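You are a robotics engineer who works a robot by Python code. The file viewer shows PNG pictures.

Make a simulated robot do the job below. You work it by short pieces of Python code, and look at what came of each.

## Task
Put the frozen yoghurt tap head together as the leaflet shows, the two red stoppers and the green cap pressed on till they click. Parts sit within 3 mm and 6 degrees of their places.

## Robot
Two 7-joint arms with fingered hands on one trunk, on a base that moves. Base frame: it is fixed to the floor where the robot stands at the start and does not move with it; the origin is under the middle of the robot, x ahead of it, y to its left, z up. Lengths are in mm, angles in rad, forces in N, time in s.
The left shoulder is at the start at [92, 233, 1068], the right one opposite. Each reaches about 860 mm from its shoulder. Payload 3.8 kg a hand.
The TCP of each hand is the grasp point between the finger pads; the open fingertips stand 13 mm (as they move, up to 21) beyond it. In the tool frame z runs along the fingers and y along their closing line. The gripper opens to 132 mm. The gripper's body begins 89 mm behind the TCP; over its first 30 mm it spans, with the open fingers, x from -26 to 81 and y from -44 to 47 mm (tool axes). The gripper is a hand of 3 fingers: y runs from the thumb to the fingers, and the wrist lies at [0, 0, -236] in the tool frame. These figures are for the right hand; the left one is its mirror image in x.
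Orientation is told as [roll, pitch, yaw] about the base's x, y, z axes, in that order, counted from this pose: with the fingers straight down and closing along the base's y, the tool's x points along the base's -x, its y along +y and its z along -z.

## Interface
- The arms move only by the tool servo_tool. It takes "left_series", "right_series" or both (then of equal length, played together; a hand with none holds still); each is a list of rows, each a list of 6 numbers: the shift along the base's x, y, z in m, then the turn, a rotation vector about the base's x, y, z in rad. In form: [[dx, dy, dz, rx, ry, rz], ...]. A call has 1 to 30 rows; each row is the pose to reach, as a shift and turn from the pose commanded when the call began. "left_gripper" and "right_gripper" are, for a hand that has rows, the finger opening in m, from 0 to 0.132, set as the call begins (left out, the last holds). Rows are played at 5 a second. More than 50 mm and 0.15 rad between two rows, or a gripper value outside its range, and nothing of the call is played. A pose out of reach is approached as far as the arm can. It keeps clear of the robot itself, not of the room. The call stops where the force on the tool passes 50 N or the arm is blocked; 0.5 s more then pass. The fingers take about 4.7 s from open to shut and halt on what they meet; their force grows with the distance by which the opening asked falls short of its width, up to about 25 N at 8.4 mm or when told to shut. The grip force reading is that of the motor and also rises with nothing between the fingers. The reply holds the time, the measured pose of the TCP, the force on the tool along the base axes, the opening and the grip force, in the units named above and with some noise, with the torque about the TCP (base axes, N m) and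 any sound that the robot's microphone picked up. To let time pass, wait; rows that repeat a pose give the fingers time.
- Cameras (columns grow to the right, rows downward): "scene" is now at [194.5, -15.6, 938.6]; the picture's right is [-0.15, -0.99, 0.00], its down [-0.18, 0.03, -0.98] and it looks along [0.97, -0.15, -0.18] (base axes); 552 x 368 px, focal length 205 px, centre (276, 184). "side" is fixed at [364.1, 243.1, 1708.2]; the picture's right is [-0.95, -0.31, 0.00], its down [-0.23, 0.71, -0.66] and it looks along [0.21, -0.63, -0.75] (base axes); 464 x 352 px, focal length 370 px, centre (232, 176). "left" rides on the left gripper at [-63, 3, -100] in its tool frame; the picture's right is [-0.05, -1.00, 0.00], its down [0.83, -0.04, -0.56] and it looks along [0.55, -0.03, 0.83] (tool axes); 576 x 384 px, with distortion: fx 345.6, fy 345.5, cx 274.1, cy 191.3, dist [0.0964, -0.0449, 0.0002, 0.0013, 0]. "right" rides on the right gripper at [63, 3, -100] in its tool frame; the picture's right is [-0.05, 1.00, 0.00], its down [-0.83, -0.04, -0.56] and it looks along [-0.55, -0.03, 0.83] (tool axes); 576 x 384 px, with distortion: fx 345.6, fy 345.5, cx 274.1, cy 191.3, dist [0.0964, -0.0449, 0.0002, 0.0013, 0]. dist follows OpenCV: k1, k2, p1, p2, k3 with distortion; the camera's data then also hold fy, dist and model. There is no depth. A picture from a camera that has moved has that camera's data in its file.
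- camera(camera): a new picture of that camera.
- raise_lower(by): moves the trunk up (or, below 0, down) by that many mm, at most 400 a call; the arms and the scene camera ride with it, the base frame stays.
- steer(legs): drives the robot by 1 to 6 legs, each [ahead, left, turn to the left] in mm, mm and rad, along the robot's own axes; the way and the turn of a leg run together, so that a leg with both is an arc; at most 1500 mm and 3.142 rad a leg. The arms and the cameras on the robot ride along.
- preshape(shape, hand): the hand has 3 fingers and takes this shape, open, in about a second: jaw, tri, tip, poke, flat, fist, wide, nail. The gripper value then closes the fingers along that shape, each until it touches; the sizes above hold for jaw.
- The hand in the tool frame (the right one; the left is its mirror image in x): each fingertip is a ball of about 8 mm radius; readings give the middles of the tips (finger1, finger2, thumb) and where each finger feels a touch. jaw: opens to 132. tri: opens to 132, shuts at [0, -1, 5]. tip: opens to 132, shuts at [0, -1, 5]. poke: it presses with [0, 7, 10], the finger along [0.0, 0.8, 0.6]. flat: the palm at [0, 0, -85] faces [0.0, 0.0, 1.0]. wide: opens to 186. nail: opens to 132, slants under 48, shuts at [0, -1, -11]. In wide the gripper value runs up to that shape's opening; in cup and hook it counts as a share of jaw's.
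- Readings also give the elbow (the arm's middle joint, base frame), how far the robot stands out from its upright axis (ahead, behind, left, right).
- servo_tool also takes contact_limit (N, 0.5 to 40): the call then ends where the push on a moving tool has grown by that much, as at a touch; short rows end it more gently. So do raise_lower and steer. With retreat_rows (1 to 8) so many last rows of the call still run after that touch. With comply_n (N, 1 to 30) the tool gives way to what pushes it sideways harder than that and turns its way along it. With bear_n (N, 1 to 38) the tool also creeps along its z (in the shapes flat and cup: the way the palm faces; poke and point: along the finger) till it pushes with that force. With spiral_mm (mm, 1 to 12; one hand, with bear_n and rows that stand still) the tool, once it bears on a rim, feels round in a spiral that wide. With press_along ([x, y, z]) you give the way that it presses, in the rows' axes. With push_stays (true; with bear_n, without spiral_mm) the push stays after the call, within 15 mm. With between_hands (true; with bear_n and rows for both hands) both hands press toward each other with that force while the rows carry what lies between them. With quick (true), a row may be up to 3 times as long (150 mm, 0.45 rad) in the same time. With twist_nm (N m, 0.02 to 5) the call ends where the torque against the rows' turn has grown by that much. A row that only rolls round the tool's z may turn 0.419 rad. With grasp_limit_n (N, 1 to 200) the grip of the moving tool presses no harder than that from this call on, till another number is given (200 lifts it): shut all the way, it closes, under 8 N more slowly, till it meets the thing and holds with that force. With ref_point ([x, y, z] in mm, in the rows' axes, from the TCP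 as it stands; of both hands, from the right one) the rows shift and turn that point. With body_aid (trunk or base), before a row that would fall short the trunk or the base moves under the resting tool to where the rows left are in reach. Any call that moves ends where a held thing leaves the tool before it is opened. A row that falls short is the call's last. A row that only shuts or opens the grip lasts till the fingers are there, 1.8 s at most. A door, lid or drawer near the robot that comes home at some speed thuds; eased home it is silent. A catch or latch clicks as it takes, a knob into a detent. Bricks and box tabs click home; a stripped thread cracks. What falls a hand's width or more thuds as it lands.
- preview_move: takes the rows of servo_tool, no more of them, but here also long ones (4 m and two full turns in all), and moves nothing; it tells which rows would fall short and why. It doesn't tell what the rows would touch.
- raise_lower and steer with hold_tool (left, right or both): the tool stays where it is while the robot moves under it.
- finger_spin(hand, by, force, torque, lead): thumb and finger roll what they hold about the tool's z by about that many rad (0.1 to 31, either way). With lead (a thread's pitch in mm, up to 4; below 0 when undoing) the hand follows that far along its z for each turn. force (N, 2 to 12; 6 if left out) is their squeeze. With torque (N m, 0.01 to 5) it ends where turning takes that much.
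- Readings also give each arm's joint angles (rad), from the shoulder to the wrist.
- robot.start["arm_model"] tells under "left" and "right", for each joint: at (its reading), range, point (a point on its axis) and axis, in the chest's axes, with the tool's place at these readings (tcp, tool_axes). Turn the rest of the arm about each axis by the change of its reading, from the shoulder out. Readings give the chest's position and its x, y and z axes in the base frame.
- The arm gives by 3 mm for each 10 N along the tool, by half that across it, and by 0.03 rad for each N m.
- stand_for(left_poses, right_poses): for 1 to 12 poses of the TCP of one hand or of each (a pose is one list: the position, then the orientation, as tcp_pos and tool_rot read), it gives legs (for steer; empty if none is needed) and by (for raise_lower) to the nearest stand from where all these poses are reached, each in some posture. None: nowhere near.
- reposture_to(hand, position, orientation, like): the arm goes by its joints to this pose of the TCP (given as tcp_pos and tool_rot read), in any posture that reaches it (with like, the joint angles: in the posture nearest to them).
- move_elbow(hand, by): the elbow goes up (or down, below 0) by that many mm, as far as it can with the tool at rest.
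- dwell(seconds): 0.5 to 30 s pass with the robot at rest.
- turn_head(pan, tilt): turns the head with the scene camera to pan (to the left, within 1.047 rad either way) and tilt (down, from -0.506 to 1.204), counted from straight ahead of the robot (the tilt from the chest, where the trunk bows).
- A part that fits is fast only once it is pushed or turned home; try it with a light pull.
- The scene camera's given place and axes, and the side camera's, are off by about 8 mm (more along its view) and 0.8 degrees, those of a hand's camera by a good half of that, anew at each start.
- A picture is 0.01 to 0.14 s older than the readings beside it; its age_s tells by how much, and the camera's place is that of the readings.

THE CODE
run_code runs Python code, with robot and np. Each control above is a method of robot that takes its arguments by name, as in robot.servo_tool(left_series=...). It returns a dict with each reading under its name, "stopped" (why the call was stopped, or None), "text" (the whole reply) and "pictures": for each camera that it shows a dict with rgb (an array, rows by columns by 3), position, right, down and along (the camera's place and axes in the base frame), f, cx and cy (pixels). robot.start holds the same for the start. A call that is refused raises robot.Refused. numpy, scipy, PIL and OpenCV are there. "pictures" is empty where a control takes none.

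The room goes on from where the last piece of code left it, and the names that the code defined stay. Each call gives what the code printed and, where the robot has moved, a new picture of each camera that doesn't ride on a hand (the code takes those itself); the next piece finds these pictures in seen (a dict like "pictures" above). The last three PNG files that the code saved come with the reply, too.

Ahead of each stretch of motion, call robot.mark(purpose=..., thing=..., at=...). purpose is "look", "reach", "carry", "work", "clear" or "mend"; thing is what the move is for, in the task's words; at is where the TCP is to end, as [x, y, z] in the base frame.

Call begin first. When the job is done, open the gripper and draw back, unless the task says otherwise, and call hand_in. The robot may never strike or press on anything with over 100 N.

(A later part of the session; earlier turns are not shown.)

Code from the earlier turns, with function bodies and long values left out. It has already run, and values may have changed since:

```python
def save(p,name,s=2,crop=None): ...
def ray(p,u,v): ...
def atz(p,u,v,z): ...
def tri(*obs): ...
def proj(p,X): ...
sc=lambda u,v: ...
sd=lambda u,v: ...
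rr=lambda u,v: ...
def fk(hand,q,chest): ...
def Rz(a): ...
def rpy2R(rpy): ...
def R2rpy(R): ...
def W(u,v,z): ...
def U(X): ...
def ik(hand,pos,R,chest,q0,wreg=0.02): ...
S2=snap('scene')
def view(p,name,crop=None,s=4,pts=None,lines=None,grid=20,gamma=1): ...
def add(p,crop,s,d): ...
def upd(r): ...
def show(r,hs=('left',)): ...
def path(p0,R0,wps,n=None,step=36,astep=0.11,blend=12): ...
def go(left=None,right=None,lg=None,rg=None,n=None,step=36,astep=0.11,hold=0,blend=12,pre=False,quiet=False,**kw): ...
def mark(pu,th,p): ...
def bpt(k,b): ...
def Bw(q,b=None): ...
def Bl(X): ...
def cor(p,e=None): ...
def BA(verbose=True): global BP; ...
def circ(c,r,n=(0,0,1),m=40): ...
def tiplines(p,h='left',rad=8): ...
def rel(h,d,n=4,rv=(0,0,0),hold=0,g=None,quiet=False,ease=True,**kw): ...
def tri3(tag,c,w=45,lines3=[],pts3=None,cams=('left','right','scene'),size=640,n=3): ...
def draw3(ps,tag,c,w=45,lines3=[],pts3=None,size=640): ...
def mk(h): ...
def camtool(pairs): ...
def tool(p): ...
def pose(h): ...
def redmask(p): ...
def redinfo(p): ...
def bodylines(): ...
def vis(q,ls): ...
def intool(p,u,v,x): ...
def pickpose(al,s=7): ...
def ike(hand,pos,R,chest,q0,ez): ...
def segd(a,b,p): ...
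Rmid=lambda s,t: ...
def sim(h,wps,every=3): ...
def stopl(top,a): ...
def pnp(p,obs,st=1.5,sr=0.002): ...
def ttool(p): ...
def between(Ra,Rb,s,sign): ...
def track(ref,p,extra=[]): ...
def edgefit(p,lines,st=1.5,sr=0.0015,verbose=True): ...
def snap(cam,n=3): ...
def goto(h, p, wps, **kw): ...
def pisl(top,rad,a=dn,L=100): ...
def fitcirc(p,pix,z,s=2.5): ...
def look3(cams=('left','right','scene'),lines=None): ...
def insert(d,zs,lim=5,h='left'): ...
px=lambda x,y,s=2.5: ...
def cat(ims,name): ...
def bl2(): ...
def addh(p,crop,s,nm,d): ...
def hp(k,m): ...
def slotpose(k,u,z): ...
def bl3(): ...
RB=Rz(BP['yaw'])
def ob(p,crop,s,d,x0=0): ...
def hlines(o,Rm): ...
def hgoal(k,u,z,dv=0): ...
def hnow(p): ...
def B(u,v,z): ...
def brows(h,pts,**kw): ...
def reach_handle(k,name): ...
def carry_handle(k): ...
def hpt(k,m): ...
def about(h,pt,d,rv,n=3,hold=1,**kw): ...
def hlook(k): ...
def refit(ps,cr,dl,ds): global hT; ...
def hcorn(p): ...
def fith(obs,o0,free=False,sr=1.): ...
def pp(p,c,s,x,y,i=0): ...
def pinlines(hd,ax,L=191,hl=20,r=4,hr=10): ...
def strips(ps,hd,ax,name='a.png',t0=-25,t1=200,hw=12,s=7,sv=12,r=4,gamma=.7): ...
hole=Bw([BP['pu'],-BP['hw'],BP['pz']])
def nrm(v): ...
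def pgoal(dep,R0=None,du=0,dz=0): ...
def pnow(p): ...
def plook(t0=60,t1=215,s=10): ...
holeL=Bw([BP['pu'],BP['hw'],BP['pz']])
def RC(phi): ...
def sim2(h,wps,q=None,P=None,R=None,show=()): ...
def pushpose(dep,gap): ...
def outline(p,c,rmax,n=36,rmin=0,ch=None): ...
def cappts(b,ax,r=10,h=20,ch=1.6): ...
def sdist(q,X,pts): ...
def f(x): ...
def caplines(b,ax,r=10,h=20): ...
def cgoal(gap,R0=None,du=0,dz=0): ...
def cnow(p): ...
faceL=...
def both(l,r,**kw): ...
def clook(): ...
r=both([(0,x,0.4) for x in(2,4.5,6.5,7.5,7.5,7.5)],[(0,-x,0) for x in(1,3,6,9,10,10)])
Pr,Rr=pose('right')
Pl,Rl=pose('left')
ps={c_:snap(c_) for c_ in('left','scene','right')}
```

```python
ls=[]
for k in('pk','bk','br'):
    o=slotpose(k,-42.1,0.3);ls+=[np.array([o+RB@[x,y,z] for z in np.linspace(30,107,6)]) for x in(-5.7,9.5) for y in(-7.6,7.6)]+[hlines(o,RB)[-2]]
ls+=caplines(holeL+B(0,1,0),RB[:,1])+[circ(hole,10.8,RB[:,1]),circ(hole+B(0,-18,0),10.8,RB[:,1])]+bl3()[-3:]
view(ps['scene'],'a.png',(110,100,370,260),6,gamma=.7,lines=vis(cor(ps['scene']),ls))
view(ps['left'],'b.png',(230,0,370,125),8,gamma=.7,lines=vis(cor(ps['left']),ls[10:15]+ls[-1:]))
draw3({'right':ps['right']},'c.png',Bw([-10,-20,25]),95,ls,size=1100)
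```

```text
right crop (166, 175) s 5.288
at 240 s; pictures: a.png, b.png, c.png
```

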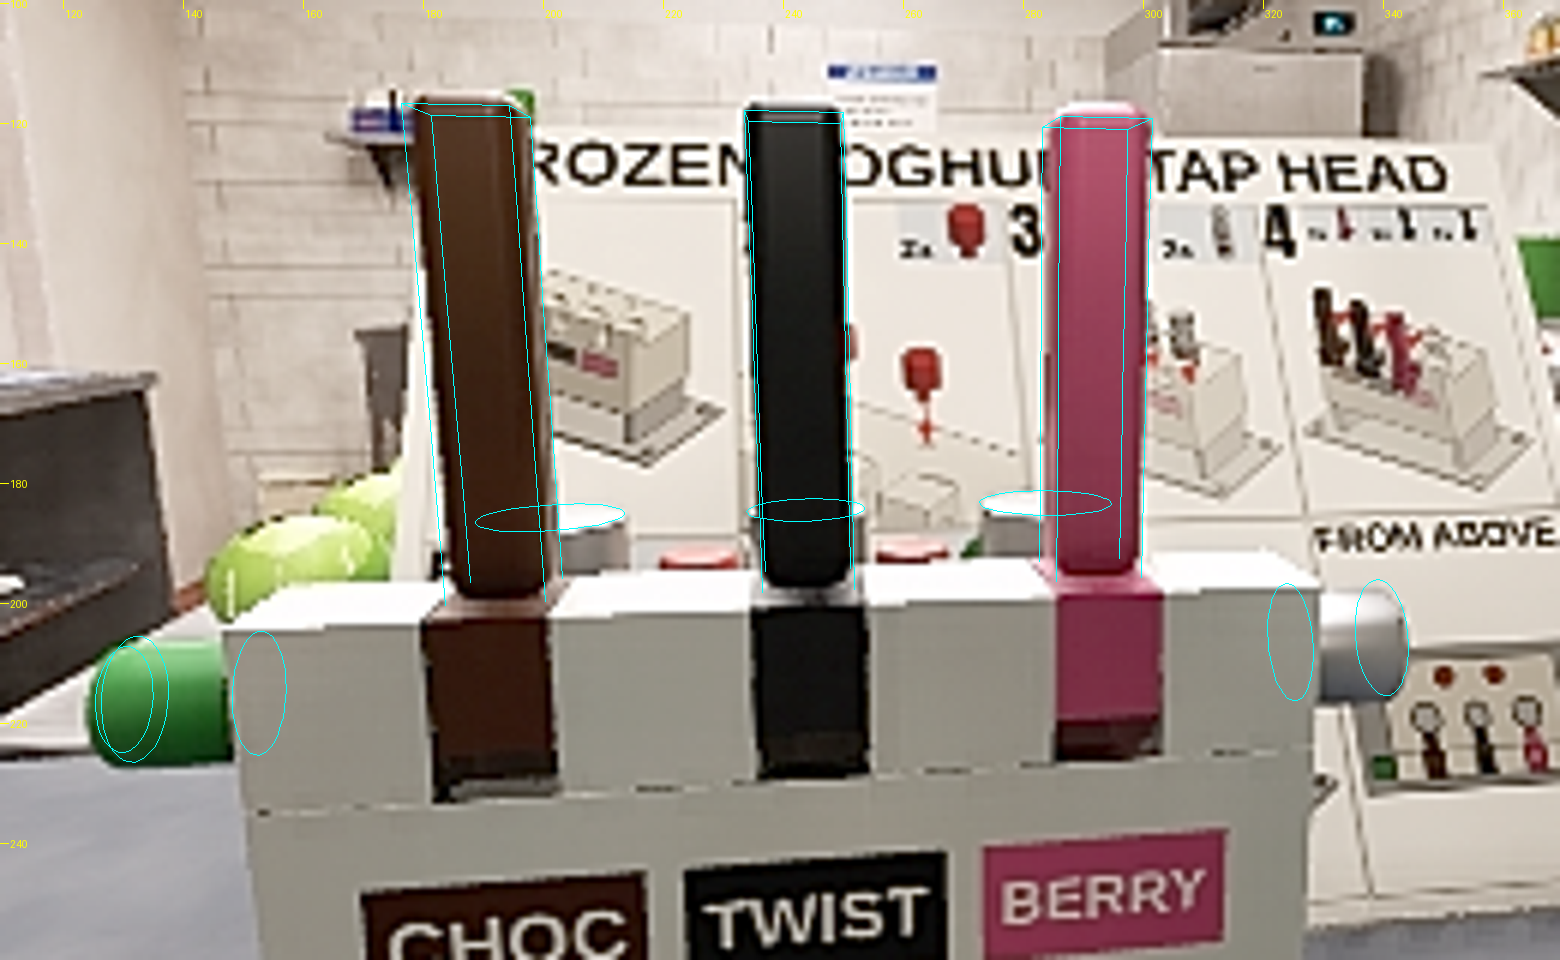

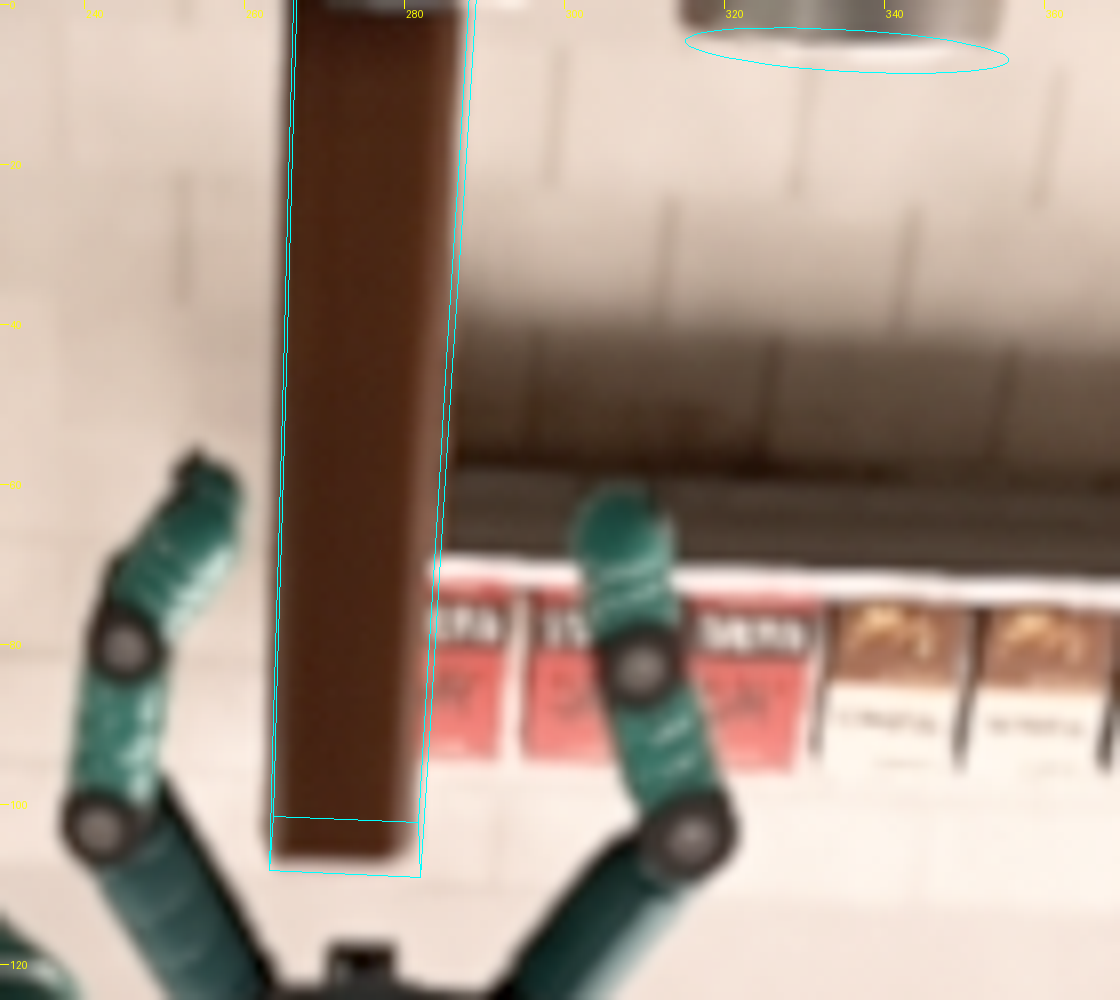

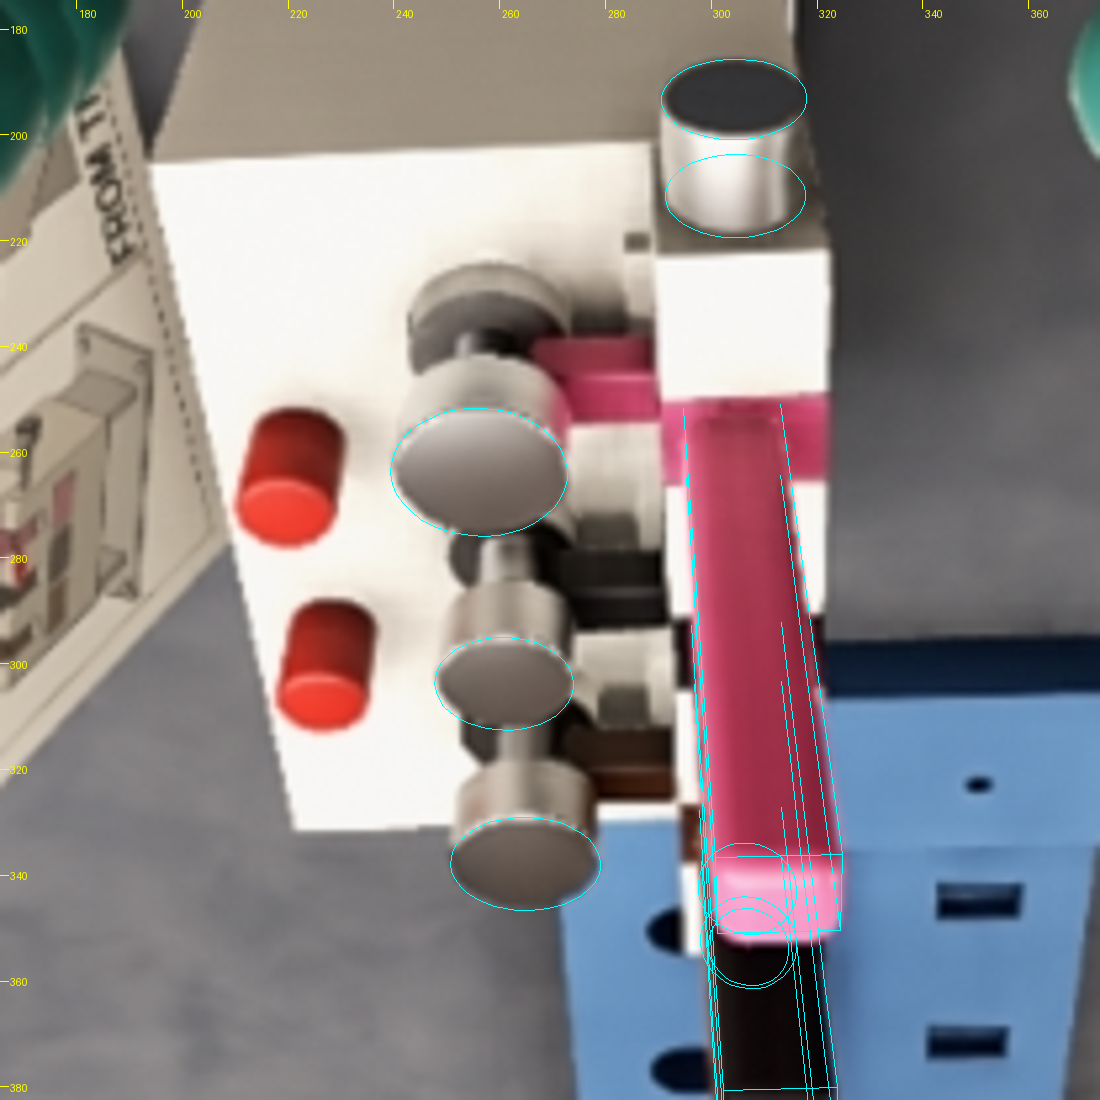

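Request:
hand_in()

```text
Handed in.
```

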